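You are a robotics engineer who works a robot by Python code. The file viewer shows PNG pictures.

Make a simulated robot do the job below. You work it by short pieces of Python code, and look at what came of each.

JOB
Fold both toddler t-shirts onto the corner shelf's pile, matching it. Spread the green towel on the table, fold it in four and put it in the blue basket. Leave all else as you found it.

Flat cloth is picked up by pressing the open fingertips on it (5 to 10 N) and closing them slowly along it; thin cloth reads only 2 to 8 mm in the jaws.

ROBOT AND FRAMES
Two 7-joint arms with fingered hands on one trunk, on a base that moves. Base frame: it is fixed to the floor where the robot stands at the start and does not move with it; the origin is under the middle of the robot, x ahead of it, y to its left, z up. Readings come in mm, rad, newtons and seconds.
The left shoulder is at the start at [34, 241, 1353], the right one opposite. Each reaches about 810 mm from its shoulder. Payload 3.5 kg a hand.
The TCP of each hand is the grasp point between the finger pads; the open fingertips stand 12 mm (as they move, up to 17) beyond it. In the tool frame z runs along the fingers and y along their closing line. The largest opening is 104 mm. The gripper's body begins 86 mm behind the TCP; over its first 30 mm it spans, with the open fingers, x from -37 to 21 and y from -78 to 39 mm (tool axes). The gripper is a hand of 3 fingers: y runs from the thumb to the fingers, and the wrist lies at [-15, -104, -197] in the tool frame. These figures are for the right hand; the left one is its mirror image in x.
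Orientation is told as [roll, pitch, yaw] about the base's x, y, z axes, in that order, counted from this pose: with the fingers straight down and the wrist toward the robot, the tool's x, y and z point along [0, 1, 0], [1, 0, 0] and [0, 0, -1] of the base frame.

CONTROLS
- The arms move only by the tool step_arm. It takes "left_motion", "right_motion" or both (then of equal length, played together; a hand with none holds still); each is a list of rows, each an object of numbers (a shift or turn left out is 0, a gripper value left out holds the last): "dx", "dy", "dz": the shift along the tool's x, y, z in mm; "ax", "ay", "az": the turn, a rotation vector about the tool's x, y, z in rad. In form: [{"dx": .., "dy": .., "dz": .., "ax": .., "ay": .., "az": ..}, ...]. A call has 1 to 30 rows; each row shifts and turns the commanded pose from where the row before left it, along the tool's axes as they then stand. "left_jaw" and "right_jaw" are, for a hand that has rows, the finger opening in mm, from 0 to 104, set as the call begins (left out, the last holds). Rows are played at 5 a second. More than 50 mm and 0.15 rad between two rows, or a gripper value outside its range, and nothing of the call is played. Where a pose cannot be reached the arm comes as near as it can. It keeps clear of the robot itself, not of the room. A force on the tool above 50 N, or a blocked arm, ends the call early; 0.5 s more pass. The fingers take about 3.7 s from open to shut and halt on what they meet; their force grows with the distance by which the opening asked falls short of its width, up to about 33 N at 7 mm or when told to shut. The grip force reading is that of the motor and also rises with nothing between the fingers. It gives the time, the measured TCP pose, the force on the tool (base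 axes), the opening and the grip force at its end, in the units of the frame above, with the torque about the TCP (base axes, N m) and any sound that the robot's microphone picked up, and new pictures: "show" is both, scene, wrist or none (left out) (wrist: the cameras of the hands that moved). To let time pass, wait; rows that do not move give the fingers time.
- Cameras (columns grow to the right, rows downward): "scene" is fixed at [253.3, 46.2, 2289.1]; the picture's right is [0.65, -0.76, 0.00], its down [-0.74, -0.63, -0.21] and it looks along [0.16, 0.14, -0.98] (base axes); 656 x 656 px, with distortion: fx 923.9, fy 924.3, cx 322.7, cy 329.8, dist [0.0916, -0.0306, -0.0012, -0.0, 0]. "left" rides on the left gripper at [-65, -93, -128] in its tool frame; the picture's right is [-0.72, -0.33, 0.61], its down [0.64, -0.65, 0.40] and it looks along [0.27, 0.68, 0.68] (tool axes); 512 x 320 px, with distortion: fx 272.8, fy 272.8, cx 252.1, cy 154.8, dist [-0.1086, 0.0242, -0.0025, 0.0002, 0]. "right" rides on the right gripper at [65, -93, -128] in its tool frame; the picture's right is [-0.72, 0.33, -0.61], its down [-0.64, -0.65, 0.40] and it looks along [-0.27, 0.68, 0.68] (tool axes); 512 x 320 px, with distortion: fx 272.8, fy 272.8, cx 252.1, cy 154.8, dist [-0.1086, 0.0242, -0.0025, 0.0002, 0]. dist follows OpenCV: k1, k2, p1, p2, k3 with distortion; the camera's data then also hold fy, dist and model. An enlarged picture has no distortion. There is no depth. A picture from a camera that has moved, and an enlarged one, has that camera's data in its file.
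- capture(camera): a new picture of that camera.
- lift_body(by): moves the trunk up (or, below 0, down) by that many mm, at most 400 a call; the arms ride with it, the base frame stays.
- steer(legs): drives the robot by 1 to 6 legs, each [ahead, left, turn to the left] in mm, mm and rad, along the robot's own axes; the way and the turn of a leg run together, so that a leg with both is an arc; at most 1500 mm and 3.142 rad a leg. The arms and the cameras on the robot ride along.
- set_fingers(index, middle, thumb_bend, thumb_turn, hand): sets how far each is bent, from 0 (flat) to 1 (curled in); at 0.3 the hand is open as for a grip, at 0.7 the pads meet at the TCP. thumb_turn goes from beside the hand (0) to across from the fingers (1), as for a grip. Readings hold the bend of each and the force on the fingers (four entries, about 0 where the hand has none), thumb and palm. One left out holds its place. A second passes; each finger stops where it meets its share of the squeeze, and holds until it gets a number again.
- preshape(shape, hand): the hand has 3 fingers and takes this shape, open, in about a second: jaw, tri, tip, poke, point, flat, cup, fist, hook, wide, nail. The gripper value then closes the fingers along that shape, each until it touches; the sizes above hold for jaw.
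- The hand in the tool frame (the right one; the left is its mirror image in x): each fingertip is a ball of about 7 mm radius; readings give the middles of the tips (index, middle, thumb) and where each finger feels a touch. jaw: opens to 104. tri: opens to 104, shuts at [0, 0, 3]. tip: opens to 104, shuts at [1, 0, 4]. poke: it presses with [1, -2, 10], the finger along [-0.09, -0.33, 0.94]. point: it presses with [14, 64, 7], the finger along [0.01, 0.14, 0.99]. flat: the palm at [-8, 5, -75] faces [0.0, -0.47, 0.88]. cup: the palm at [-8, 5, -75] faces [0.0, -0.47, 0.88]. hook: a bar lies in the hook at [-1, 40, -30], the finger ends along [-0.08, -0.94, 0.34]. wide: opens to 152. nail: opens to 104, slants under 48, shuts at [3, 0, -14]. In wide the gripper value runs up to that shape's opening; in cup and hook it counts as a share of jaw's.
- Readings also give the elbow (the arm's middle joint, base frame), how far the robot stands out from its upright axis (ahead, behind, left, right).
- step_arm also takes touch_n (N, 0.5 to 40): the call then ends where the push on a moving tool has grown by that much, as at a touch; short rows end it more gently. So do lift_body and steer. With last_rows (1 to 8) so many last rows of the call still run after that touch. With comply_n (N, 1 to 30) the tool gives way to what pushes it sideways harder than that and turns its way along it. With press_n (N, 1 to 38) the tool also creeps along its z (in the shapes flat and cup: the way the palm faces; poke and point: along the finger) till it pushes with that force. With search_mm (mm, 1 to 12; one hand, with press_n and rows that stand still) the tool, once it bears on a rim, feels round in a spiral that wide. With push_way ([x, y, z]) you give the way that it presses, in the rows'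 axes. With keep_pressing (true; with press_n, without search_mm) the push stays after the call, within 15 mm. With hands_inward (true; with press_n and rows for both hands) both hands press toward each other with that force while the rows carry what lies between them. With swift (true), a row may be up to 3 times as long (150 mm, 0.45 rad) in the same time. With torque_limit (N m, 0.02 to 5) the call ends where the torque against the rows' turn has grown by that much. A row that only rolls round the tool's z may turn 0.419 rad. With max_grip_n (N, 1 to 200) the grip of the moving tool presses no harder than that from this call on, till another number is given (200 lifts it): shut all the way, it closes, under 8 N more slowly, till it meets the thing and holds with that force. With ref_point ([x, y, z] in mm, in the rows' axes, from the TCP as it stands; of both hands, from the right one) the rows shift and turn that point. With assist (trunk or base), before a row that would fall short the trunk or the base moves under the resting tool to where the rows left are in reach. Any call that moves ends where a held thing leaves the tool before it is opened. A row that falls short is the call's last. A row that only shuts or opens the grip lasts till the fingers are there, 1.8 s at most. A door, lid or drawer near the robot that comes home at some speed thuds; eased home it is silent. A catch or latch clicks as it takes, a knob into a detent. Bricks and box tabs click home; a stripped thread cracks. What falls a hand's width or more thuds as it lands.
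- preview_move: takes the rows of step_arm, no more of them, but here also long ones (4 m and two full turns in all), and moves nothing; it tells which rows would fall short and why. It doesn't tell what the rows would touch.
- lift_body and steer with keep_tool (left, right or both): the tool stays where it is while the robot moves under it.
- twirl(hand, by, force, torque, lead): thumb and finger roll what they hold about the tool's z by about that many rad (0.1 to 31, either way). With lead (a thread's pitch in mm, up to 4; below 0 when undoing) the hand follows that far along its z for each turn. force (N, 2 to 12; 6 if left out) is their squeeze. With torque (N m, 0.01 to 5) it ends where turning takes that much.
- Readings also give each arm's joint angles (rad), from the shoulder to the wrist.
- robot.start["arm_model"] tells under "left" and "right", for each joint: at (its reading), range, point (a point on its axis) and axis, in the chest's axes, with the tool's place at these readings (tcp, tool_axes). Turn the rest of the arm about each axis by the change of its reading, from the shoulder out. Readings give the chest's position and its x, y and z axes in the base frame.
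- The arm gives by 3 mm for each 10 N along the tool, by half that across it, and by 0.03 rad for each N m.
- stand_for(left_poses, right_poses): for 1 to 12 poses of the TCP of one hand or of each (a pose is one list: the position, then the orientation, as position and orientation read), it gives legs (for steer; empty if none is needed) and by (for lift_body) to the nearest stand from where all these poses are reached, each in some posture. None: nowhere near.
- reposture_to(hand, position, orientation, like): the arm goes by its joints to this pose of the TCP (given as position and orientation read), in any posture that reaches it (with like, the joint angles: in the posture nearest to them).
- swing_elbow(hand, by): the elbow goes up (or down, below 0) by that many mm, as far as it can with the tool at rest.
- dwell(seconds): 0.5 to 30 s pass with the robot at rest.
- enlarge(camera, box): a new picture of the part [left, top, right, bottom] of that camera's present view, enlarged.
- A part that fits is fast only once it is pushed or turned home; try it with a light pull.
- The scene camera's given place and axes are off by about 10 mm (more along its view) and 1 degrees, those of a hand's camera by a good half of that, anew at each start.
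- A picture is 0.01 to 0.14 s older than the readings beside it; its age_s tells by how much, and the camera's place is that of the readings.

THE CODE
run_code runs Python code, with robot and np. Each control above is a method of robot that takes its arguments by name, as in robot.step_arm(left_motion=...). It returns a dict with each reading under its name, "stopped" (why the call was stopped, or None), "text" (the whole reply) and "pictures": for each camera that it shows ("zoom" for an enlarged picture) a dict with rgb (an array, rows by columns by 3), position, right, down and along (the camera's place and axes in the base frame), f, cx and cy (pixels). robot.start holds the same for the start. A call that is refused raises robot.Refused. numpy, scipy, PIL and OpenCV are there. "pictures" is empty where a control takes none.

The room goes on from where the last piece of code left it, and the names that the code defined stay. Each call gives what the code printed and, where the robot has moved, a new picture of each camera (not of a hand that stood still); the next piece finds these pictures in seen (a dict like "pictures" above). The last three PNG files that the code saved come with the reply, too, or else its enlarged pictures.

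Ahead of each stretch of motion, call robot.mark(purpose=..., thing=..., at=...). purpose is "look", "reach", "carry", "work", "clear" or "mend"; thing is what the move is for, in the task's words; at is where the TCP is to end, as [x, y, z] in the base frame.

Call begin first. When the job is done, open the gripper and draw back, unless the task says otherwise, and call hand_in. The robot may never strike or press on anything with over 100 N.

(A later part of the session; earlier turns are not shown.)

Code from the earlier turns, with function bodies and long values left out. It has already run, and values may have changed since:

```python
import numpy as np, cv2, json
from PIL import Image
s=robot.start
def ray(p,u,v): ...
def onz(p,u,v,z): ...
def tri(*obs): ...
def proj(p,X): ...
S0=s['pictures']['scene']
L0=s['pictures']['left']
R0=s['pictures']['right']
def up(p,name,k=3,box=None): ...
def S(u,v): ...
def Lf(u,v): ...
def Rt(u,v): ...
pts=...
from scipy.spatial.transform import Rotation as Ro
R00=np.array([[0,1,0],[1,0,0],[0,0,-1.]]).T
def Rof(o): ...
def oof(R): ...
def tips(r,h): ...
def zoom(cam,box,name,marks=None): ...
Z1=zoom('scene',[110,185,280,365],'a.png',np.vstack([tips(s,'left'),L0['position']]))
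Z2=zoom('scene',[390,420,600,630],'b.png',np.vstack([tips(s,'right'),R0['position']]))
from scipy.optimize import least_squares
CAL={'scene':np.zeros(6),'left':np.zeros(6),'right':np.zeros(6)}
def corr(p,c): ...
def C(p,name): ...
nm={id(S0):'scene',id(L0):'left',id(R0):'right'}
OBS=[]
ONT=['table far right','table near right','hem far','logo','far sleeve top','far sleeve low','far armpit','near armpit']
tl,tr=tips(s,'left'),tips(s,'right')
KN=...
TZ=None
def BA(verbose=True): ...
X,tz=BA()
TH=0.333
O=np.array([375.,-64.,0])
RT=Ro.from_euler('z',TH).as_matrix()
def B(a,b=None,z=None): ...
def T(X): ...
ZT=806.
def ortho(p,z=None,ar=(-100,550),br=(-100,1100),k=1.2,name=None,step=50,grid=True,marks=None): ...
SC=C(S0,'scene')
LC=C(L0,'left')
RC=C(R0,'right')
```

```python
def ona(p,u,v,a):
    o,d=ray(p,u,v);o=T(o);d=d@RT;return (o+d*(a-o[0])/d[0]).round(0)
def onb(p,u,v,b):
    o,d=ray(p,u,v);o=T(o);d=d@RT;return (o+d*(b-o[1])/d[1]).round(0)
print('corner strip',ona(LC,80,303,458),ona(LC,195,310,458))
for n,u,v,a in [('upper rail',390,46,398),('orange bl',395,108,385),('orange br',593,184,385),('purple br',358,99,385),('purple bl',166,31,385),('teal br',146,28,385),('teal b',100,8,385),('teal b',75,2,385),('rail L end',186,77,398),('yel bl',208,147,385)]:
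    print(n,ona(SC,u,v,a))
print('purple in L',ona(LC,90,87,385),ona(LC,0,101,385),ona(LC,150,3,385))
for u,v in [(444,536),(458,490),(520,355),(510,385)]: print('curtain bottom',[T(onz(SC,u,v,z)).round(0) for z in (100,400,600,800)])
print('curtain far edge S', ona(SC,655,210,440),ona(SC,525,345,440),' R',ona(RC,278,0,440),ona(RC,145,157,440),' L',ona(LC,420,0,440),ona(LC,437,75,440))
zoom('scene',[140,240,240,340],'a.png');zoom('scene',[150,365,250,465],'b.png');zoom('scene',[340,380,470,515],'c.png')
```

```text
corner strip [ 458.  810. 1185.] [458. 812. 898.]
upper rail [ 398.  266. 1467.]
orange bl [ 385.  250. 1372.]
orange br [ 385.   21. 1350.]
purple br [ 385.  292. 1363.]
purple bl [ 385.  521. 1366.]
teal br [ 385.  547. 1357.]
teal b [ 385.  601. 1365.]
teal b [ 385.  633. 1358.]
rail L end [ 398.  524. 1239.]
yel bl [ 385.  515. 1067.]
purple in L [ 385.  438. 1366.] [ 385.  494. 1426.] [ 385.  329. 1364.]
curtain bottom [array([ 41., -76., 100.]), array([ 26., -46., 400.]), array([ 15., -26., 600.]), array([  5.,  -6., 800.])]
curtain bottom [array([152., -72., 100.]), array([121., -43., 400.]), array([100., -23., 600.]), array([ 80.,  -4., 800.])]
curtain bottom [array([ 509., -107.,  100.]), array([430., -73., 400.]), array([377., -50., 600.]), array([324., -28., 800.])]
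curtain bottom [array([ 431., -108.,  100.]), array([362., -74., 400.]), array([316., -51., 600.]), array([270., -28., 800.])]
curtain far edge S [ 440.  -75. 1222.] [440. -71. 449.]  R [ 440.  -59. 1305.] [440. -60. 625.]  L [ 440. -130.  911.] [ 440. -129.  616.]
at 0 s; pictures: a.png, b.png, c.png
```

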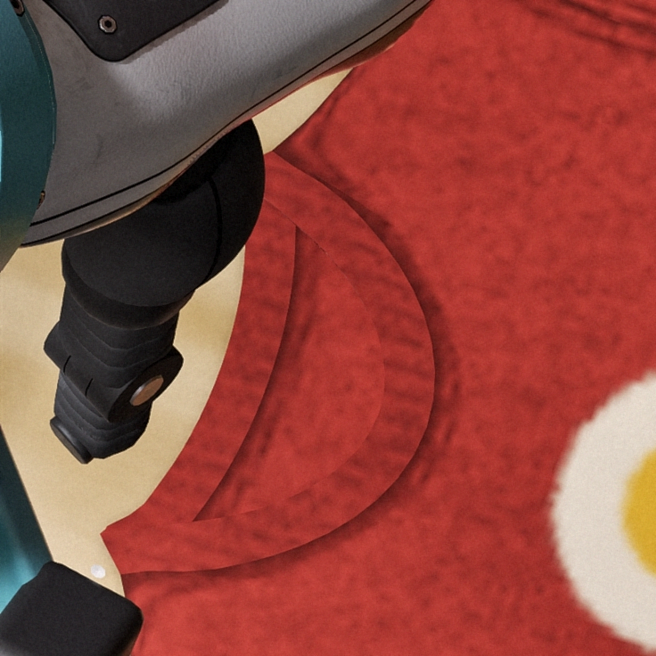

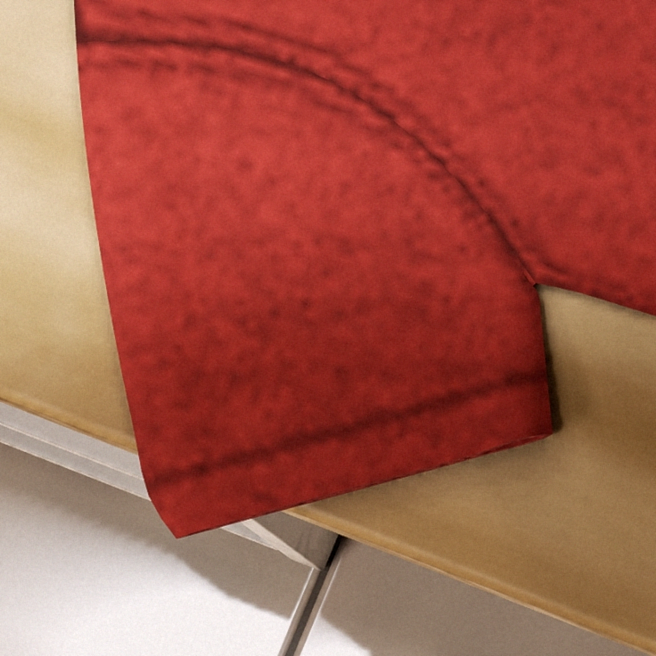

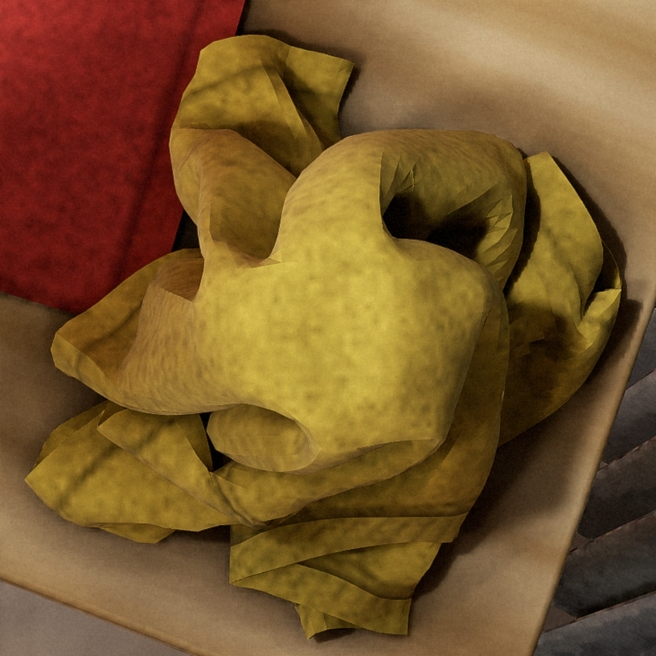

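```python
def top(ar=(-40,480),br=(-20,680),z=None,k=1.8,name='a.png',marks=None,step=50,grid=True):
    z=ZT if z is None else z
    H=int((ar[1]-ar[0])*k);W=int((br[1]-br[0])*k)
    c=proj(C(S0,'scene'),[B(a,b,z) for a in ar for b in br])
    lo=np.clip(c.min(0)-4,0,656);hi=np.clip(c.max(0)+4,0,656)
    n=max(1,int(np.ceil((hi-lo).max()/260)))
    out=np.zeros((H,W,3),np.uint8);st=(hi-lo).max()/n
    for i in range(n):
        for j in range(n):
            x0,y0=lo[0]+i*st-4,lo[1]+j*st-4
            x0=min(max(x0,0),656-st-8);y0=min(max(y0,0),656-st-8)
            zp=C(robot.enlarge(camera='scene',box=[int(x0),int(y0),int(x0+st+8),int(y0+st+8)])['pictures']['zoom'],'scene')
            im=ortho(zp,z,ar,br,k,grid=False)
            m=ortho({**zp,'rgb':np.pad(np.full((zp['rgb'].shape[0]-6,zp['rgb'].shape[1]-6),255,np.uint8),3)},z,ar,br,k,grid=False)>250
            out[m]=im[m]
    raw=out.copy();im=out
    if grid:
        ov=im.copy()
        A=range(int(np.ceil(ar[0]/step)*step),int(ar[1]),step);Bs=range(int(np.ceil(br[0]/step)*step),int(br[1]),step)
        for a in A: y=int(round((ar[1]-a)*k));cv2.line(ov,(0,y),(W,y),(255,255,255),1)
        for b in Bs: x=int(round((br[1]-b)*k));cv2.line(ov,(x,0),(x,H),(255,255,255),1)
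        im=cv2.addWeighted(im,.78,ov,.22,0)
        for a in A: cv2.putText(im,str(a),(2,int(round((ar[1]-a)*k))-2),0,.45,(0,255,255),1)
        for b in Bs: cv2.putText(im,str(b),(int(round((br[1]-b)*k))+2,12),0,.45,(0,255,255),1)
    if marks is not None:
        for m in marks: cv2.circle(im,(int((br[1]-m[1])*k),int((ar[1]-m[0])*k)),4,(0,255,0),1)
    Image.fromarray(im).save(name);return raw
raw=top(k=2)
def mask(raw,col):
    h=cv2.cvtColor(raw,cv2.COLOR_RGB2HSV).astype(int)
    if col=='red': m=((h[...,0]<8)|(h[...,0]>170))&(h[...,1]>140)
    if col=='yellow': m=(h[...,0]>19)&(h[...,0]<35)&(h[...,1]>165)
    if col=='green': m=(h[...,0]>45)&(h[...,0]<85)&(h[...,1]>70)
    return m.astype(np.uint8)
def outline(raw,col,ar=(-40,480),br=(-20,680),k=2,eps=3):
    m=cv2.morphologyEx(mask(raw,col),cv2.MORPH_CLOSE,np.ones((5,5)))
    c=max(cv2.findContours(m,cv2.RETR_EXTERNAL,cv2.CHAIN_APPROX_NONE)[0],key=cv2.contourArea)
    q=cv2.approxPolyDP(c,eps*k,True)[:,0]
    return np.stack([ar[1]-q[:,1]/k,br[1]-q[:,0]/k],1)
print(outline(raw,'red').round(0).tolist())
def P6(a,b,z,psi=0,pitch=0,roll=0): return list(B(a,b,z))+[roll,pitch,TH+psi]
print(robot.stand_for(left_poses=[P6(133,515,817),P6(70,550,1150),P6(390,550,830)],right_poses=[P6(152,195,817),P6(70,230,1150),P6(390,230,830)]))
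```

```text
[[388.0, 174.0], [374.0, 402.0], [412.0, 390.0], [456.0, 474.0], [446.0, 484.0], [384.0, 514.0], [386.0, 524.0], [397.0, 529.0], [388.0, 535.0], [382.0, 533.0], [381.0, 538.0], [380.0, 532.0], [375.0, 536.0], [373.0, 531.0], [386.0, 526.0], [386.0, 522.0], [375.0, 522.0], [374.0, 528.0], [365.0, 520.0], [362.0, 528.0], [361.0, 516.0], [352.0, 516.0], [357.0, 513.0], [348.0, 512.0], [363.0, 504.0], [359.0, 496.0], [354.0, 496.0], [352.0, 500.0], [358.0, 500.0], [357.0, 506.0], [348.0, 503.0], [340.0, 506.0], [344.0, 514.0], [336.0, 518.0], [337.0, 530.0], [308.0, 540.0], [299.0, 550.0], [298.0, 546.0], [276.0, 554.0], [270.0, 561.0], [260.0, 554.0], [208.0, 545.0], [174.0, 550.0], [163.0, 557.0], [146.0, 540.0], [138.0, 541.0], [136.0, 537.0], [60.0, 499.0], [-13.0, 448.0], [-16.0, 441.0], [39.0, 366.0], [74.0, 382.0], [87.0, 178.0], [122.0, 152.0], [128.0, 154.0], [128.0, 151.0], [137.0, 162.0], [154.0, 170.0], [186.0, 170.0], [196.0, 157.0], [218.0, 162.0]]
{'stopped': None, 'text': 'legs: [[0.0, 300.0, 0.0], [0.0, 0.0, 0.262]]\nby: -200.0', 'legs': [[0.0, 300.0, 0.0], [0.0, 0.0, 0.262]], 'by': -200.0, 'pictures': {}}
at 0 s; pictures: scene, a.png
```

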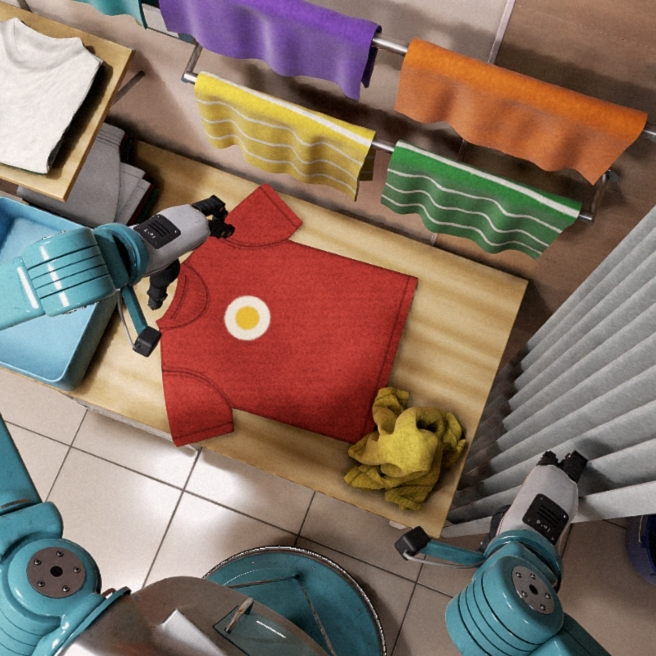

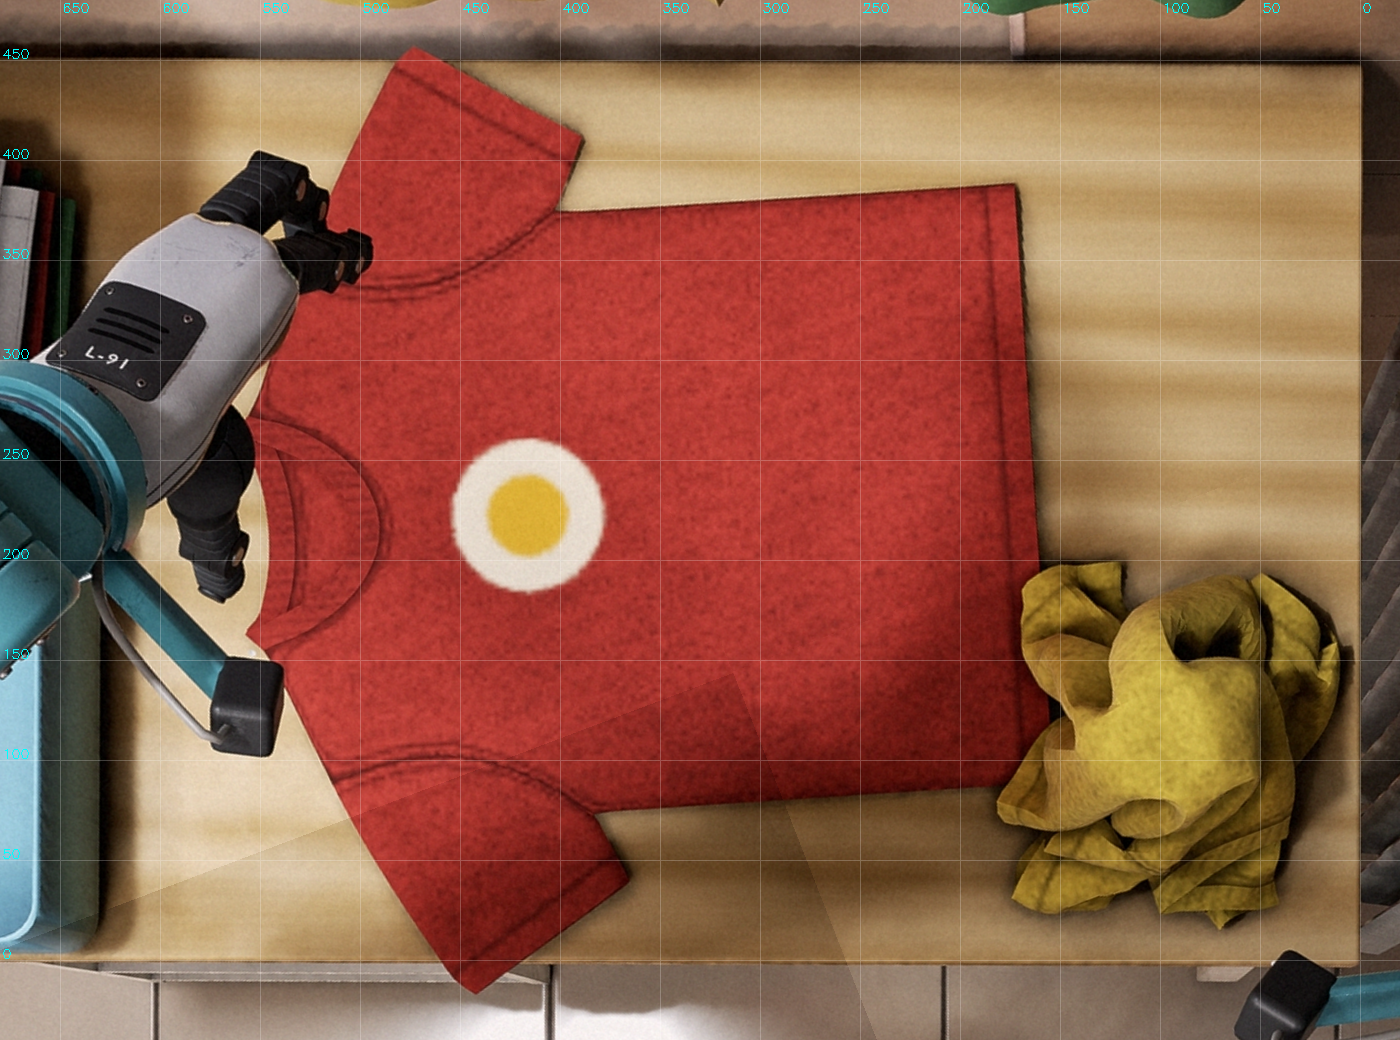

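```python
ST={'r':s}
def upd(r):
    if 'left_position' in r: ST['r']=r
    return r
def base():
    x,y,h=ST['r']['robot x, y, heading'];t=T([x,y,0]);return t[0],t[1],h-TH
def leg_to(a,b,psi):
    a0,b0,p0=base();dp=psi-p0;m=p0+dp/2
    d=np.array([a-a0,b-b0]);c,sn=np.cos(m),np.sin(m);k=1 if abs(dp)<1e-4 else (dp/2)/np.sin(dp/2)
    return [float(k*(c*d[0]+sn*d[1])),float(k*(-sn*d[0]+c*d[1])),float(dp)]
def show(r=None):
    r=r or ST['r']
    print('t',r['clock'],'stop:',r.get('stopped'),'base',np.round(base(),3),'chest',T(r['chest position']).round(0))
    for h in ('left','right'):
        o=np.array(r[h+'_orientation']);Rr=RT.T@Rof(o)
        print(' ',h,T(r[h+'_position']).round(1),'rpy',oof(Rr).round(3),'F',(np.array(r[h+'_ft_force'])@RT).round(1),'gap',r[h+'_finger_gap'],'grip',r[h+'_grip_force'],'elb',T(r[h+'_elbow']).round(0),'q',np.round(r[h+'_joint angles'],2))
robot.mark(purpose='reach',thing='red toddler t-shirt',at=list(B(133,515,817)))
l=leg_to(-315,270,0);print(l)
r=upd(robot.steer(legs=[l]));show();print(r['stands out'])
L1=robot.capture(camera='left')['pictures']['left'];up(L1,'a.png',3)
```

```text
[5.433649124955391, 89.76341023559739, 0.329]
t 1.8 stop: None base [-311.639  269.154   -0.005] chest [-299.  272. 1354.]
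  left [  78.2  651.3 1293. ] rpy [-0.002  0.002 -0.   ] F [-0.2  0.6  0. ] gap 103.6 grip 0.1 elb [-189.  797. 1305.] q [ 0.83  1.25 -0.12  2.15  1.32 -1.78  0.6 ]
  right [  90.9  206.9 1354.6] rpy [ 0.     0.003 -0.003] F [ 0.2 -0.4 -1.4] gap 103.6 grip 0.0 elb [ -59.  -84. 1527.] q [ 2.28  0.48 -1.6   1.97 -1.56  1.54 -1.65]
[480.0, 240.0, 600.0, 410.0]
at 2 s; pictures: scene, right, left, a.png
```

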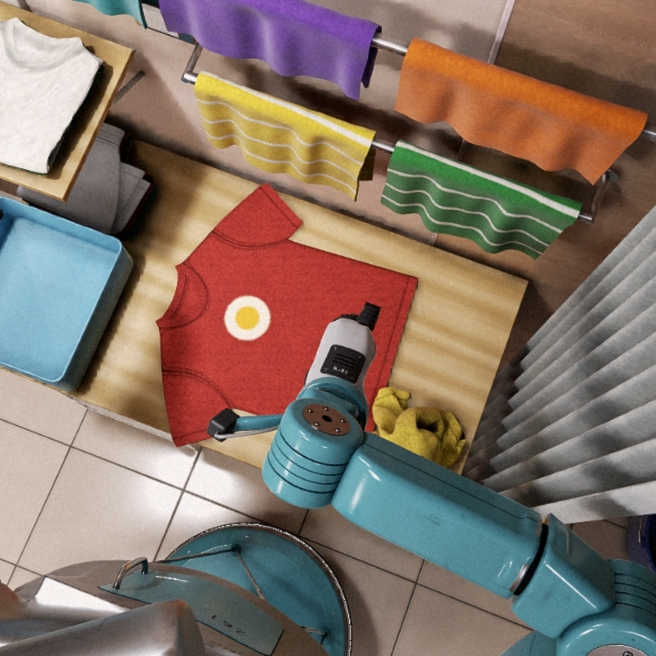

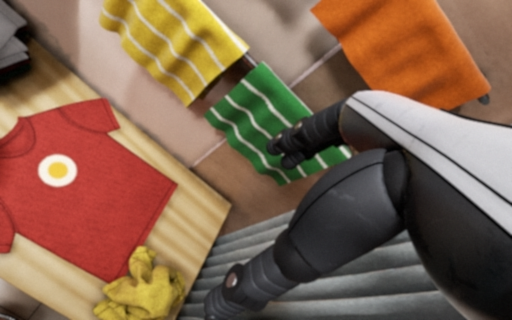

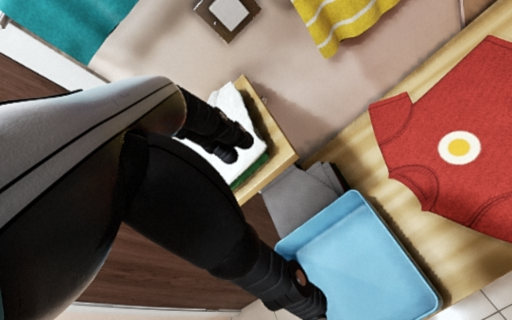

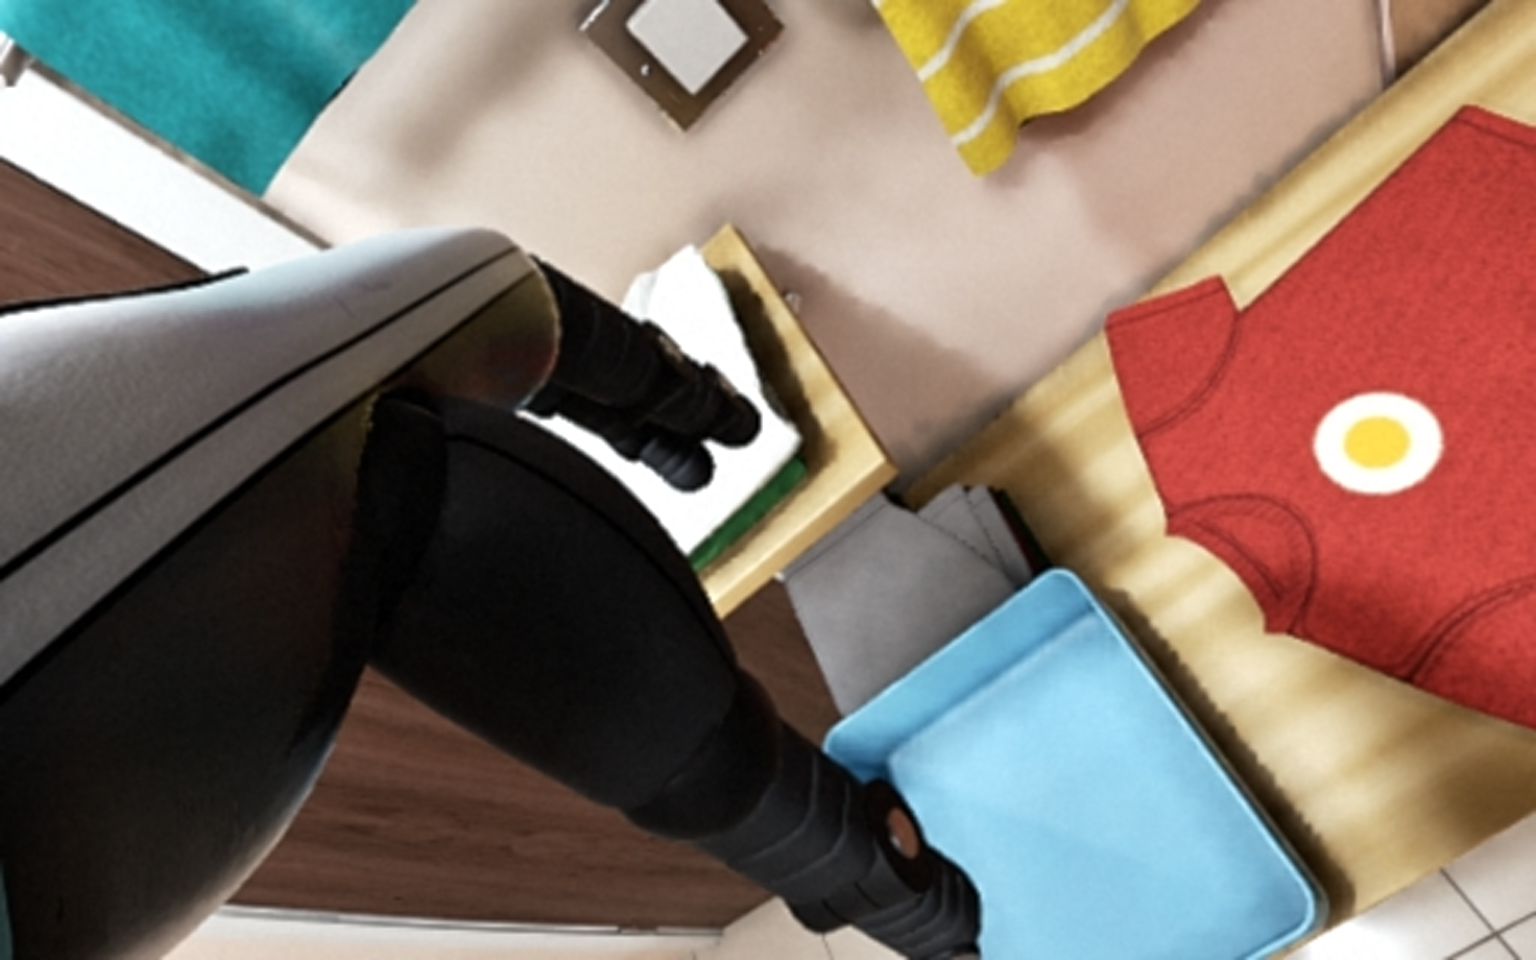

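```python
R1=seen['right'];S1=seen['scene'];up(R1,'a.png',3);up(S1,'b.png',2)
def L1f(u,v): return (L1,(u+.5)/3-.5,(v+.5)/3-.5)
for k,(u,v) in {'hem far':(1465,104),'logo':(1378,442),'far sleeve top':(1106,318),'far sleeve low':(1221,275),'far armpit':(1238,312),'shelf far corner':(729,224)}.items():
    print(k,(proj(C(L1,'left'),X[k])[0]+.5)*3-.5,(u,v)); OBS.append((k,'left',*L1f(u,v),0.8))
for k in X: print(k,((proj(C(R1,'right'),X[k])[0]+.5)*3-.5).round(0))
```

```text
hem far [1465.786  105.518] (1465, 104)
logo [1377.803  443.379] (1378, 442)
far sleeve top [1108.558  315.989] (1106, 318)
far sleeve low [1222.528  276.965] (1221, 275)
far armpit [1243.086  309.392] (1238, 312)
shelf far corner [732.873 225.034] (729, 224)
far armpit [325. 404.]
far sleeve low [362. 387.]
far sleeve top [320. 297.]
green bl [612. 349.]
green br [843. 560.]
green tl [790. 185.]
green tr [1053.  458.]
hem far [536. 555.]
logo [174. 513.]
near armpit [ 48. 703.]
rail end [1050.  495.]
shelf far corner [ 225. -188.]
table far right [697. 617.]
table near right [ 461. 1094.]
yellow br [560. 326.]
yellow tr [751. 146.]
at 2 s; pictures: a.png, b.png
```

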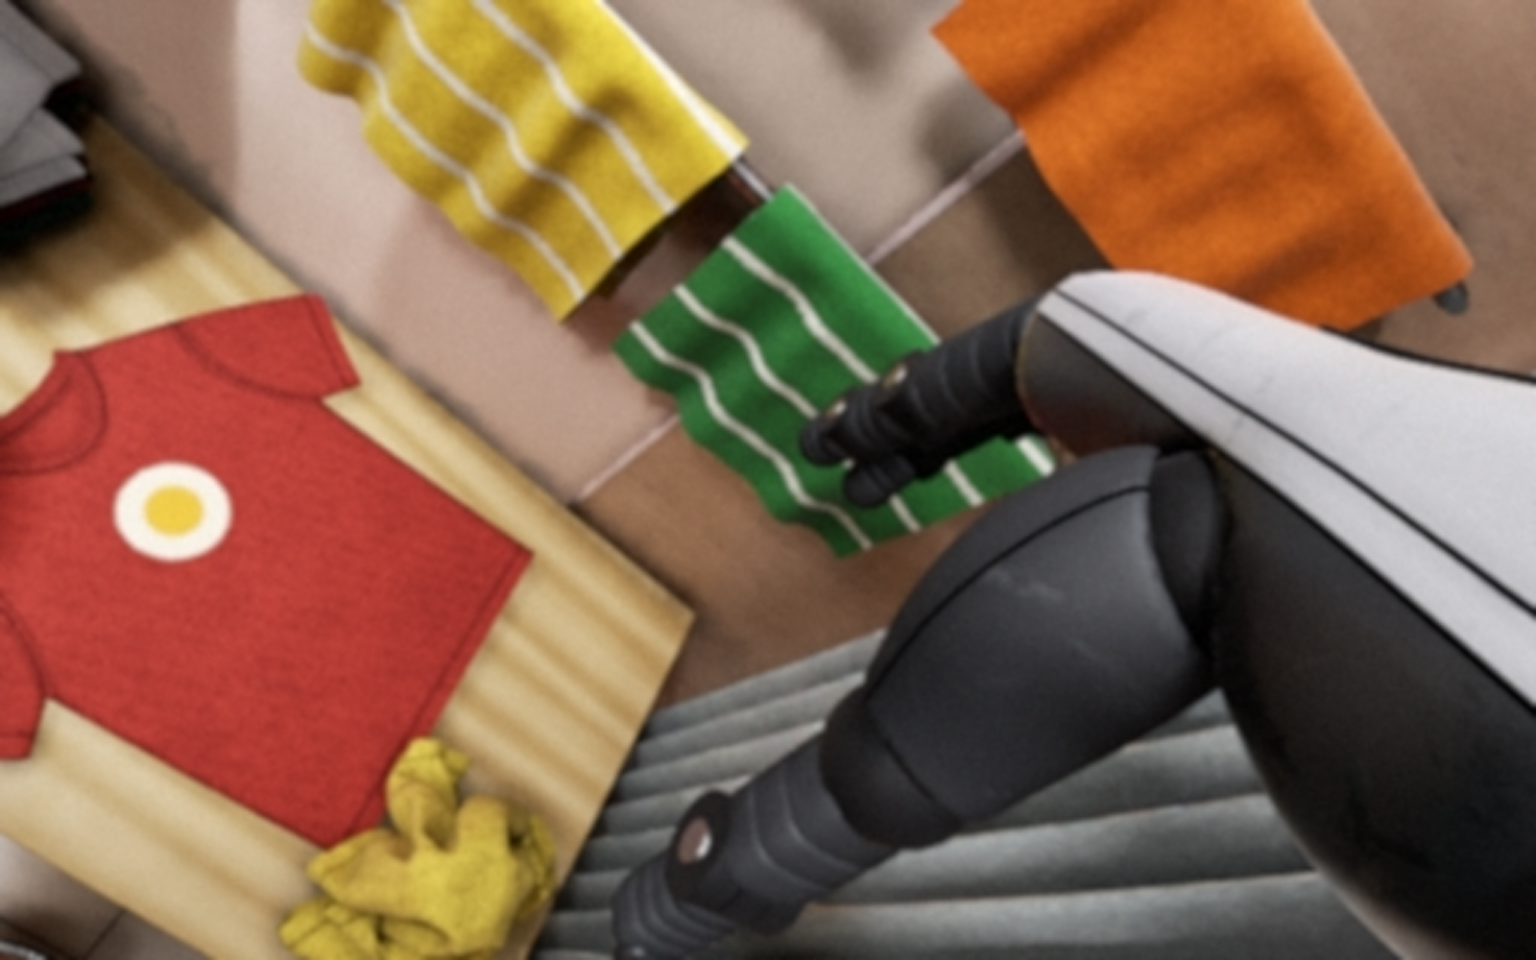

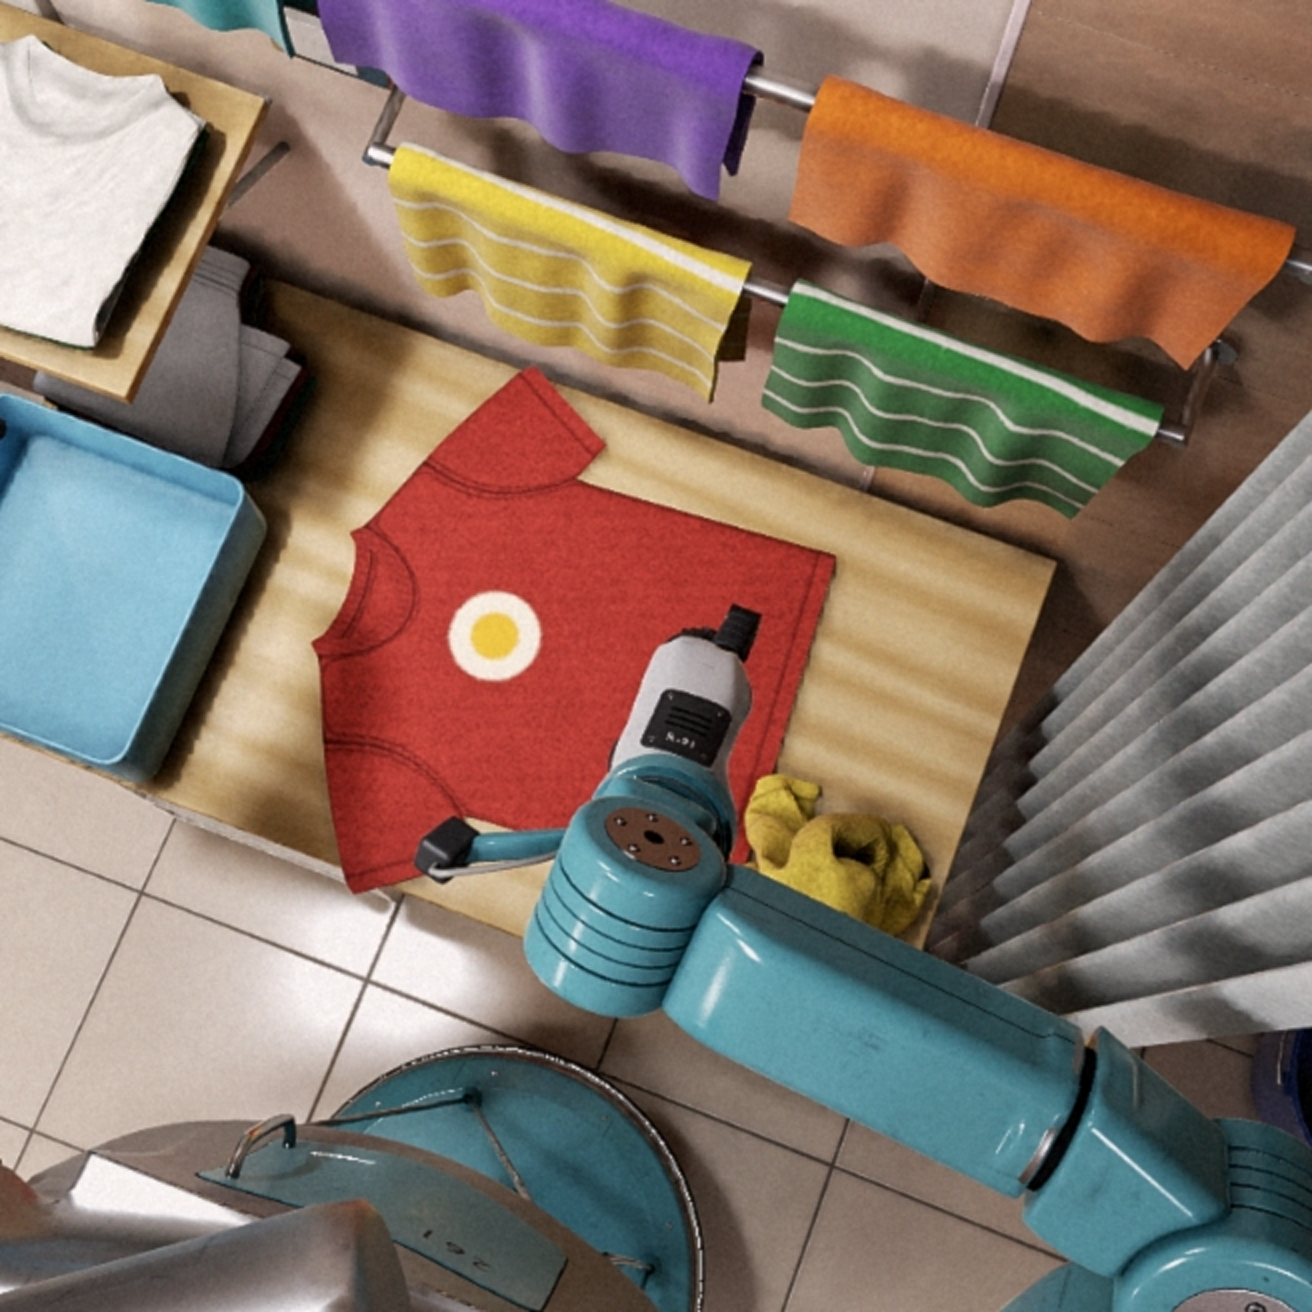

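```python
def R1f(u,v): return (R1,(u+.5)/3-.5,(v+.5)/3-.5)
for k,(u,v) in {'hem far':(533,553),'logo':(173,511),'far sleeve top':(318,294),'far sleeve low':(360,383),'far armpit':(323,401),'near armpit':(47,698),'table far right':(696,615),'green bl':(611,348),'green br':(840,558),'green tl':(788,183),'yellow br':(563,322),'yellow tr':(748,145)}.items():
    OBS.append((k,'right',*R1f(u,v),0.8))
for k,a,b in [('shelf near corner',S(131,392),L1f(893,466)),('basket far right rim',S(238,482),L1f(1063,571)),('basket near right rim',S(117,760),L1f(1311,925)),('pile near right',S(96,341),L1f(800,438)),('pile neckR',S(159.5,76),L1f(656,270)),('neck near',S(313,642),L1f(1266,632)),('neck far',S(352,530),L1f(1166,534))]:
    OBS.append((k,'scene',*a,1.));OBS.append((k,'left',*b,1.))
ONT+=['neck near','neck far']
X,tz=BA(False);print(CAL,tz)
for k in X: print(k,T(X[k]).round(0))
SC=C(S0,'scene')
print('basket far left',T(onz(C(L1,'left'),*L1f(828,738)[1:],X['basket far right rim'][2])))
print('switch',ona(C(L1,'left'),*L1f(685,130)[1:],455),ona(C(L1,'left'),*L1f(580,25)[1:],455),ona(C(L1,'left'),*L1f(783,25)[1:],455))

# ---- kinematics
AM=s['arm_model']
def fk(h,q):
    m=AM[h];Rr=np.eye(3);t=np.zeros(3);P=[];Ax=[]
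    for i in range(7):
        ax=np.array(m['axis'][i]);ax=ax/np.linalg.norm(ax);p=np.array(m['point'][i])
        P.append(Rr@p+t);Ax.append(Rr@ax)
        Ri=Ro.from_rotvec(ax*(q[i]-m['at'][i])).as_matrix()
        t=Rr@(p-Ri@p)+t;Rr=Rr@Ri
    return Rr@np.array(m['tcp'])+t,Rr@np.array(m['tool_axes']).T,np.array(P),np.array(Ax)
r=ST['r'];Rc=np.array(r['chest axes']).T
for h in ('left','right'):
    p,Rr,P,_=fk(h,r[h+'_joint angles']);print(Rc@p+r['chest position'],r[h+'_position'],oof(Rc@Rr))
```

```text
{'scene': array([  4.19 ,  -5.083, -13.194,   0.023,  -0.015,   0.009]), 'left': array([-6.054,  2.198,  7.087, -0.002,  0.002, -0.005]), 'right': array([-4.025, -0.547, -0.269,  0.003, -0.007, -0.003])} 800.5255609661459
basket far right rim [248. 638. 897.]
basket near right rim [  9. 643. 870.]
far armpit [378. 403. 800.]
far sleeve low [415. 391. 801.]
far sleeve top [460. 477. 800.]
green bl [ 392.  254. 1075.]
green br [ 390.   25. 1072.]
green tl [ 408.  246. 1249.]
green tr [ 407.   14. 1249.]
hem far [391. 174. 801.]
logo [224. 417. 801.]
near armpit [ 75. 383. 800.]
neck far [267. 566. 801.]
neck near [165. 558. 800.]
pile near right [ 244.  671. 1161.]
pile neckR [ 429.  703. 1173.]
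rail end [ 400.   -7. 1233.]
shelf far corner [ 457.  648. 1135.]
shelf near corner [ 230.  652. 1122.]
table far right [450.  -0. 800.]
table near right [  0.  -1. 801.]
yellow br [ 384.  289. 1069.]
yellow tr [ 408.  276. 1248.]
basket far left [248.981 845.697 897.318]
switch [ 455.  627. 1204.] [ 455.  627. 1287.] [ 455.  547. 1206.]
[ 236.049  576.994 1292.718] [236.0, 577.1, 1293.0] [-0.001  0.002  0.333]
[ 393.24   161.282 1354.724] [393.3, 161.3, 1354.6] [0.    0.004 0.331]
at 2 s; pictures: none, as the robot has not moved
```

```python
ZT=800.5
from scipy.interpolate import PchipInterpolator
from scipy.spatial.transform import Slerp
def Rw(psi=0,pitch=0,roll=0): return Ro.from_euler('xyz',[roll,pitch,psi]).as_matrix()@R00
def cur(h):
    r=ST['r'];return T(r[h+'_position']),RT.T@Rof(r[h+'_orientation'])
def wp(w,Rprev):
    if len(w)==3: return np.array(w,float),Rprev
    if isinstance(w[3],np.ndarray): return np.array(w[:3],float),w[3]
    return np.array(w[:3],float),Rw(*w[3:])
def plan(W,v=180,w=0.6,ease=True,lin=False,start=None,n=None):
    # W: {hand:[waypoints]} in table coordinates, same count per hand -> poses for each row
    K={}
    for h,ws in W.items():
        k=[start[h] if start else cur(h)]
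        for x in ws: k.append(wp(x,k[-1][1]))
        K[h]=k
    m=len(next(iter(K.values())));t=[0]
    for i in range(1,m):
        t.append(t[-1]+max(0.02,*[max(np.linalg.norm(k[i][0]-k[i-1][0])/v,Ro.from_matrix(k[i-1][1].T@k[i][1]).magnitude()/w) for k in K.values()]))
    t=np.array(t);N=n or max(1,int(np.ceil(t[-1]/0.2))+(1 if ease else 0))
    while True:
        wt=np.ones(N)
        if ease and N>=4: wt[0]=wt[-1]=0.5
        tt=np.minimum(np.cumsum(wt)/wt.sum()*t[-1],t[-1]);out={};ok=True
        for h,k in K.items():
            Pk=np.array([x[0] for x in k])
            P=np.stack([np.interp(tt,t,Pk[:,j]) for j in range(3)],1) if (lin or m==2) else PchipInterpolator(t,Pk)(tt)
            Rs=Slerp(t,Ro.from_matrix([x[1] for x in k]))(tt).as_matrix()
            out[h]=[k[0]]+list(zip(P,Rs))
            for a_,b_ in zip(out[h][:-1],out[h][1:]):
                if np.linalg.norm(a_[0]-b_[0])>49 or Ro.from_matrix(a_[1].T@b_[1]).magnitude()>0.147: ok=False
        if ok: return out
        N+=1
def torows(ps):
    rows=[]
    for (p0,Ra),(p1,Rb) in zip(ps[:-1],ps[1:]):
        d=Ra.T@(p1-p0);a=Ro.from_matrix(Ra.T@Rb).as_rotvec()
        rows.append(dict(zip(('dx','dy','dz','ax','ay','az'),[float(x) for x in (*d,*a)])))
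    return rows
def pv(W,**k):
    pl=plan(W,**k);kw={}
    for h,ps in pl.items():
        if len(ps)>31:
            idx=np.unique(np.round(np.linspace(0,len(ps)-1,31)).astype(int));ps=[ps[i] for i in idx]
        kw[h+'_motion']=torows(ps)
    r=robot.preview_move(**kw);print(len(ps)-1,'rows:',r['text']);return r
def go(W,v=180,w=0.6,ease=True,lin=False,n=None,jaw=None,start=None,quiet=False,**kw):
    pl=plan(W,v,w,ease,lin,start,n);rows={h:torows(ps) for h,ps in pl.items()};N=len(next(iter(rows.values())))
    nc=int(np.ceil(N/30));sz=int(np.ceil(N/nc))
    for i in range(0,N,sz):
        a={h+'_motion':rows[h][i:i+sz] for h in rows}
        if jaw is not None and i==0:
            for h in rows:
                j=jaw.get(h) if isinstance(jaw,dict) else jaw
                if j is not None: a[h+'_jaw']=j
        r=upd(robot.step_arm(**a,**kw))
        if r['stopped']: break
    if not quiet or r['stopped']: show()
    return r
def still(hs,n=1,jaw=None,quiet=False,**kw):
    a={h+'_motion':[{'dz':0}]*n for h in hs}
    if jaw is not None:
        for h in hs: a[h+'_jaw']=jaw[h] if isinstance(jaw,dict) else jaw
    r=upd(robot.step_arm(**a,**kw))
    if not quiet or r['stopped']: show()
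    return r
LR=('left','right')
r=upd(robot.steer(legs=[leg_to(-300,385,0)]))
r=upd(robot.lift_body(by=-180));show();print(r['stands out'],r['chest axes'],r['trunk travel left (down, up)'])
pv({'left':[(133,530,900,.05),(133,515,818,.05),(133,515,950,.05),(60,555,1140,0,-.4),(390,555,830,0,-.4)],'right':[(152,200,900,.05),(152,195,818,.05),(152,195,950,.05),(60,235,1140,0,-.4),(390,235,830,0,-.4)]})
```

```text
t 6.5 stop: None base [-303.788  387.912    0.002] chest [-247.  387. 1174.]
  left [  87.1  768.2 1113.8] rpy [ 0.    -0.002  0.007] F [-0.5  0.6 -0.2] gap 103.6 grip 0.0 elb [-188.  927. 1142.] q [ 0.55  1.4   0.29  2.27  1.47 -1.7   0.65]
  right [ 102.5  324.6 1175.1] rpy [0.003 0.002 0.002] F [-0.  -0.3 -0.6] gap 103.7 grip 0.1 elb [  28.   40. 1298.] q [ 2.16  0.45 -1.26  2.09 -1.63  1.85 -1.54]
[480.0, 240.0, 610.0, 410.0] [[0.932, 0.3276, -0.1551], [-0.3316, 0.9434, 0.0], [0.1463, 0.0515, 0.9879]] [-268.0, 486.0]
30 rows: left hand would fall short: row 16, 17, 18, 19, 20, 21, 22, 23, 24 (row 16: joint 4, 6 at its end (1 is at the shoulder); short by 49.0 mm and 0.07 rad; another posture of the arm reaches the last pose; with assist the robot looks for a place from which the rows are in reach)
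right hand would fall short: row 16, 17, 18, 19, 20, 21, 22, 23, 24, 25 (row 16: joint 4 at its end (1 is at the shoulder); short by 57.0 mm and 0.07 rad; another posture of the arm reaches the last pose; with assist the robot looks for a place from which the rows are in reach)
left fingertips at the last pose, as now bent (base frame): [[615.0, 599.0, 848.0], [610.0, 616.0, 848.0], [510.0, 570.0, 804.0]]
right fingertips at the last pose, as now bent (base frame): [[716.0, 308.0, 849.0], [723.0, 292.0, 848.0], [616.0, 266.0, 805.0]]
at 7 s; pictures: scene, right, left
```

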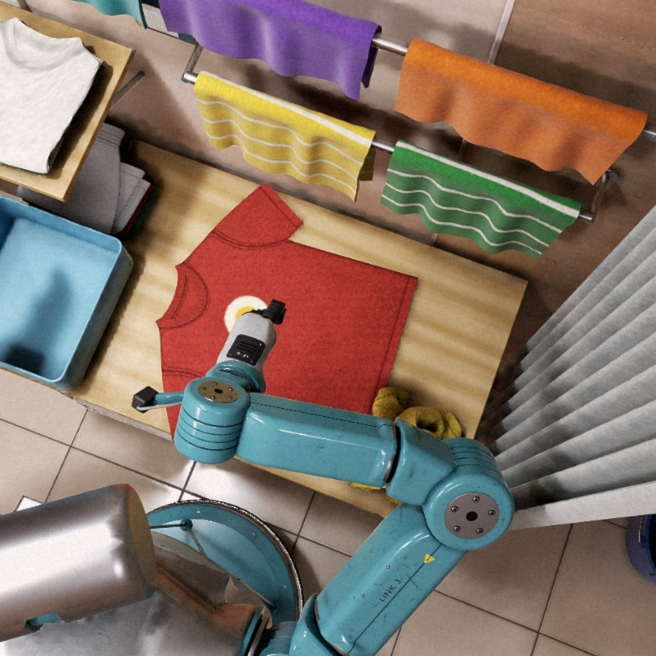

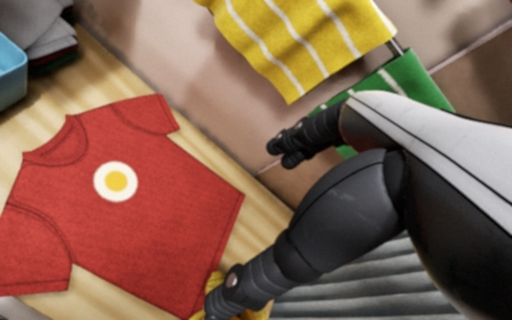

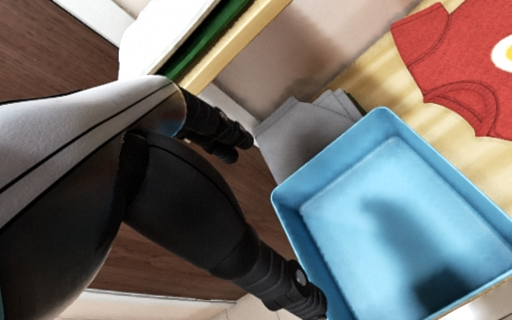

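```python
S2=seen['scene'];R2=seen['right'];L2=seen['left']
def bearing(p,u,v):
    o,d=ray(p,u,v);o=T(o);d=d@RT;return o[:2],d[:2]/np.linalg.norm(d[:2])
def xing(*bs):
    A=np.zeros((2,2));b=np.zeros(2)
    for o,d in bs: M=np.eye(2)-np.outer(d,d);A+=M;b+=M@o
    return np.linalg.solve(A,b).round(0)
RC=C(R0,'right');LC=C(L0,'left')
print('near edge',xing(bearing(SC,655,517),bearing(RC,830/3,713/3)),'first pleat',xing(bearing(SC,655,481),bearing(RC,905/3,590/3)))
print('far edge',xing(bearing(SC,655,208),bearing(RC,838/3,0),bearing(LC,1257/3,0)),xing(bearing(SC,655,208),bearing(LC,1257/3,0)),xing(bearing(C(R1,'right'),880/3,630/3),bearing(LC,1257/3,0)))
def chestT():
    r=ST['r'];return T(r['chest position']),RT.T@np.array(r['chest axes']).T
def jac(h,q):
    p,Rr,P,Ax=fk(h,q);return p,Rr,P,np.vstack([np.cross(Ax,p-P).T/300,Ax.T])
def iktrack(h,poses,q=None,ch=None):
    c,Rc=ch or chestT();q=np.array(ST['r'][h+'_joint angles'] if q is None else q,float);lim=np.array(AM[h]['range']);out=[]
    for pt,Rt_ in poses:
        pt=Rc.T@(pt-c);Rt_=Rc.T@Rt_
        for it in range(30):
            p,Rr,P,J=jac(h,q);e=np.r_[(pt-p)/300,Ro.from_matrix(Rt_@Rr.T).as_rotvec()]
            if np.linalg.norm(e)<1e-3: break
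            fr=np.ones(7)
            for _ in range(3):
                Jf=J*fr;dq=Jf.T@np.linalg.solve(Jf@Jf.T+1e-3*np.eye(6),e)
                bad=((q+dq<lim[:,0])|(q+dq>lim[:,1]))&(fr>0)
                if not bad.any(): break
                fr[bad]=0
            q=np.clip(q+dq*min(1,.3/max(1e-9,abs(dq).max())),lim[:,0],lim[:,1])
        out.append((q.copy(),Rc@P[3]+c,np.linalg.norm(e[:3])*300,np.linalg.norm(e[3:])))
    return out
def sim(W,every=3,**k):
    pl=plan(W,**k)
    for h,ps in pl.items():
        o=iktrack(h,ps);print(h)
        for i in list(range(0,len(o)-1,every))+[len(o)-1]: print('  ',i,ps[i][0].round(0),'elb',o[i][1].round(0),'q',o[i][0].round(2),'err',round(o[i][2]),round(o[i][3],2))
sim({'left':[(133,530,900,.05),(133,515,818,.05),(133,515,950,.05),(100,555,1130,0,0),(390,555,830,0,-.4)],'right':[(152,200,900,.05),(152,195,818,.05),(152,195,950,.05),(100,235,1130,0,0),(390,235,830,0,-.4)]})
```

```text
near edge [ 45. -93.] first pleat [ 468. -686.]
far edge [382. -46.] [386. -51.] [387. -52.]
left
   0 [  87.  768. 1114.] elb [-188.  927. 1142.] q [ 0.55  1.4   0.29  2.28  1.46 -1.7   0.65] err 0 0.0
   3 [ 101.  705. 1087.] elb [-206.  912. 1275.] q [ 0.2   1.89  0.3   2.39  1.51 -1.16  0.98] err 0 0.0
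   6 [ 115.  640. 1047.] elb [-146.  865. 1341.] q [-0.16  2.2   0.47  2.46  1.33 -0.95  1.42] err 0 0.0
   9 [ 125.  589. 1000.] elb [ -73.  814. 1352.] q [-0.46  2.43  0.6   2.45  1.1  -0.94  1.8 ] err 0 0.0
   12 [131. 551. 948.] elb [ -10.  782. 1314.] q [-0.75  2.55  0.74  2.4   0.91 -1.06  2.01] err 0 0.0
   15 [133. 528. 891.] elb [  28.  778. 1232.] q [-1.11  2.55  0.91  2.33  0.74 -1.25  2.03] err 0 0.0
   18 [133. 515. 819.] elb [  27.  781. 1227.] q [-1.11  2.55  0.7   2.28  0.55 -1.05  2.14] err 40 0.07
   21 [133. 515. 865.] elb [  28.  779. 1230.] q [-1.11  2.55  0.84  2.31  0.68 -1.17  2.06] err 18 0.04
   24 [133. 515. 951.] elb [  17.  778. 1268.] q [-0.98  2.55  1.03  2.35  0.96 -1.28  1.94] err 0 0.0
   27 [ 123.  527. 1031.] elb [ -24.  803. 1310.] q [-0.77  2.44  1.13  2.39  1.25 -1.29  1.76] err 0 0.0
   30 [ 106.  547. 1106.] elb [ -70.  830. 1331.] q [-0.58  2.32  1.24  2.36  1.52 -1.35  1.54] err 0 0.0
   33 [ 100.  555. 1130.] elb [ -84.  839. 1333.] q [-0.53  2.28  1.27  2.36  1.58 -1.37  1.47] err 0 0.0
   36 [ 113.  555. 1123.] elb [ -81.  839. 1330.] q [-0.55  2.28  1.25  2.38  1.47 -1.35  1.52] err 0 0.0
   39 [ 143.  555. 1104.] elb [ -67.  837. 1320.] q [-0.62  2.3   1.19  2.38  1.29 -1.31  1.57] err 0 0.0
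   42 [ 188.  555. 1068.] elb [ -42.  829. 1300.] q [-0.75  2.33  1.11  2.32  1.04 -1.24  1.63] err 0 0.0
   45 [ 247.  555. 1010.] elb [  -8.  814. 1265.] q [-0.95  2.4   1.02  2.16  0.74 -1.13  1.71] err 0 0.0
   48 [320. 555. 925.] elb [  17.  797. 1226.] q [-1.12  2.48  0.89  1.9   0.43 -0.91  1.87] err 21 0.03
   51 [390. 555. 830.] elb [  16.  800. 1222.] q [-1.12  2.48  0.68  1.75  0.16 -0.65  2.13] err 104 0.11
right
   0 [ 103.  325. 1175.] elb [  28.   41. 1298.] q [ 2.16  0.45 -1.26  2.09 -1.63  1.85 -1.54] err 0 0.0
   3 [ 117.  290. 1131.] elb [  23.    1. 1264.] q [ 2.06  0.6  -1.3   2.21 -1.73  1.79 -1.59] err 0 0.0
   6 [ 132.  255. 1075.] elb [   9.  -38. 1224.] q [ 1.93  0.75 -1.38  2.31 -1.88  1.68 -1.65] err 0 0.0
   9 [ 143.  228. 1016.] elb [ -10.  -65. 1188.] q [ 1.8   0.88 -1.47  2.36 -2.07  1.57 -1.7 ] err 0 0.0
   12 [150. 209. 954.] elb [ -26.  -81. 1157.] q [ 1.66  0.95 -1.57  2.36 -2.27  1.44 -1.72] err 0 0.0
   15 [152. 199. 890.] elb [ -35.  -85. 1128.] q [ 1.52  0.97 -1.67  2.31 -2.48  1.32 -1.71] err 0 0.0
   18 [152. 195. 819.] elb [ -38.  -79. 1096.] q [ 1.37  0.94 -1.75  2.2  -2.7   1.21 -1.65] err 0 0.0
   21 [152. 195. 865.] elb [ -39.  -86. 1117.] q [ 1.47  0.97 -1.7   2.28 -2.56  1.27 -1.69] err 0 0.0
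   24 [152. 195. 951.] elb [ -39.  -91. 1157.] q [ 1.66  1.   -1.59  2.35 -2.28  1.39 -1.77] err 0 0.0
   27 [ 136.  207. 1031.] elb [ -29.  -83. 1196.] q [ 1.84  0.96 -1.45  2.39 -2.01  1.55 -1.75] err 0 0.0
   30 [ 110.  227. 1106.] elb [ -17.  -61. 1241.] q [ 2.02  0.85 -1.32  2.36 -1.75  1.71 -1.68] err 0 0.0
   33 [ 100.  235. 1130.] elb [ -14.  -52. 1257.] q [ 2.08  0.81 -1.29  2.35 -1.68  1.76 -1.64] err 0 0.0
   36 [ 112.  235. 1123.] elb [ -13.  -53. 1252.] q [ 2.06  0.82 -1.31  2.38 -1.78  1.74 -1.63] err 0 0.0
   39 [ 140.  235. 1104.] elb [ -10.  -55. 1236.] q [ 2.    0.83 -1.38  2.38 -1.95  1.68 -1.64] err 0 0.0
   42 [ 184.  235. 1068.] elb [  -3.  -55. 1210.] q [ 1.89  0.83 -1.48  2.32 -2.2   1.58 -1.67] err 0 0.0
   45 [ 243.  235. 1010.] elb [   7.  -48. 1175.] q [ 1.75  0.8  -1.59  2.17 -2.48  1.41 -1.68] err 0 0.0
   48 [317. 235. 925.] elb [  22.  -22. 1128.] q [ 1.57  0.69 -1.69  1.85 -2.76  1.15 -1.64] err 0 0.0
   51 [390. 235. 830.] elb [  73.   98. 1178.] q [ 1.83  0.22 -2.56  1.34 -2.86  0.72 -0.8 ] err 0 0.0
at 7 s; pictures: none, as the robot has not moved
```

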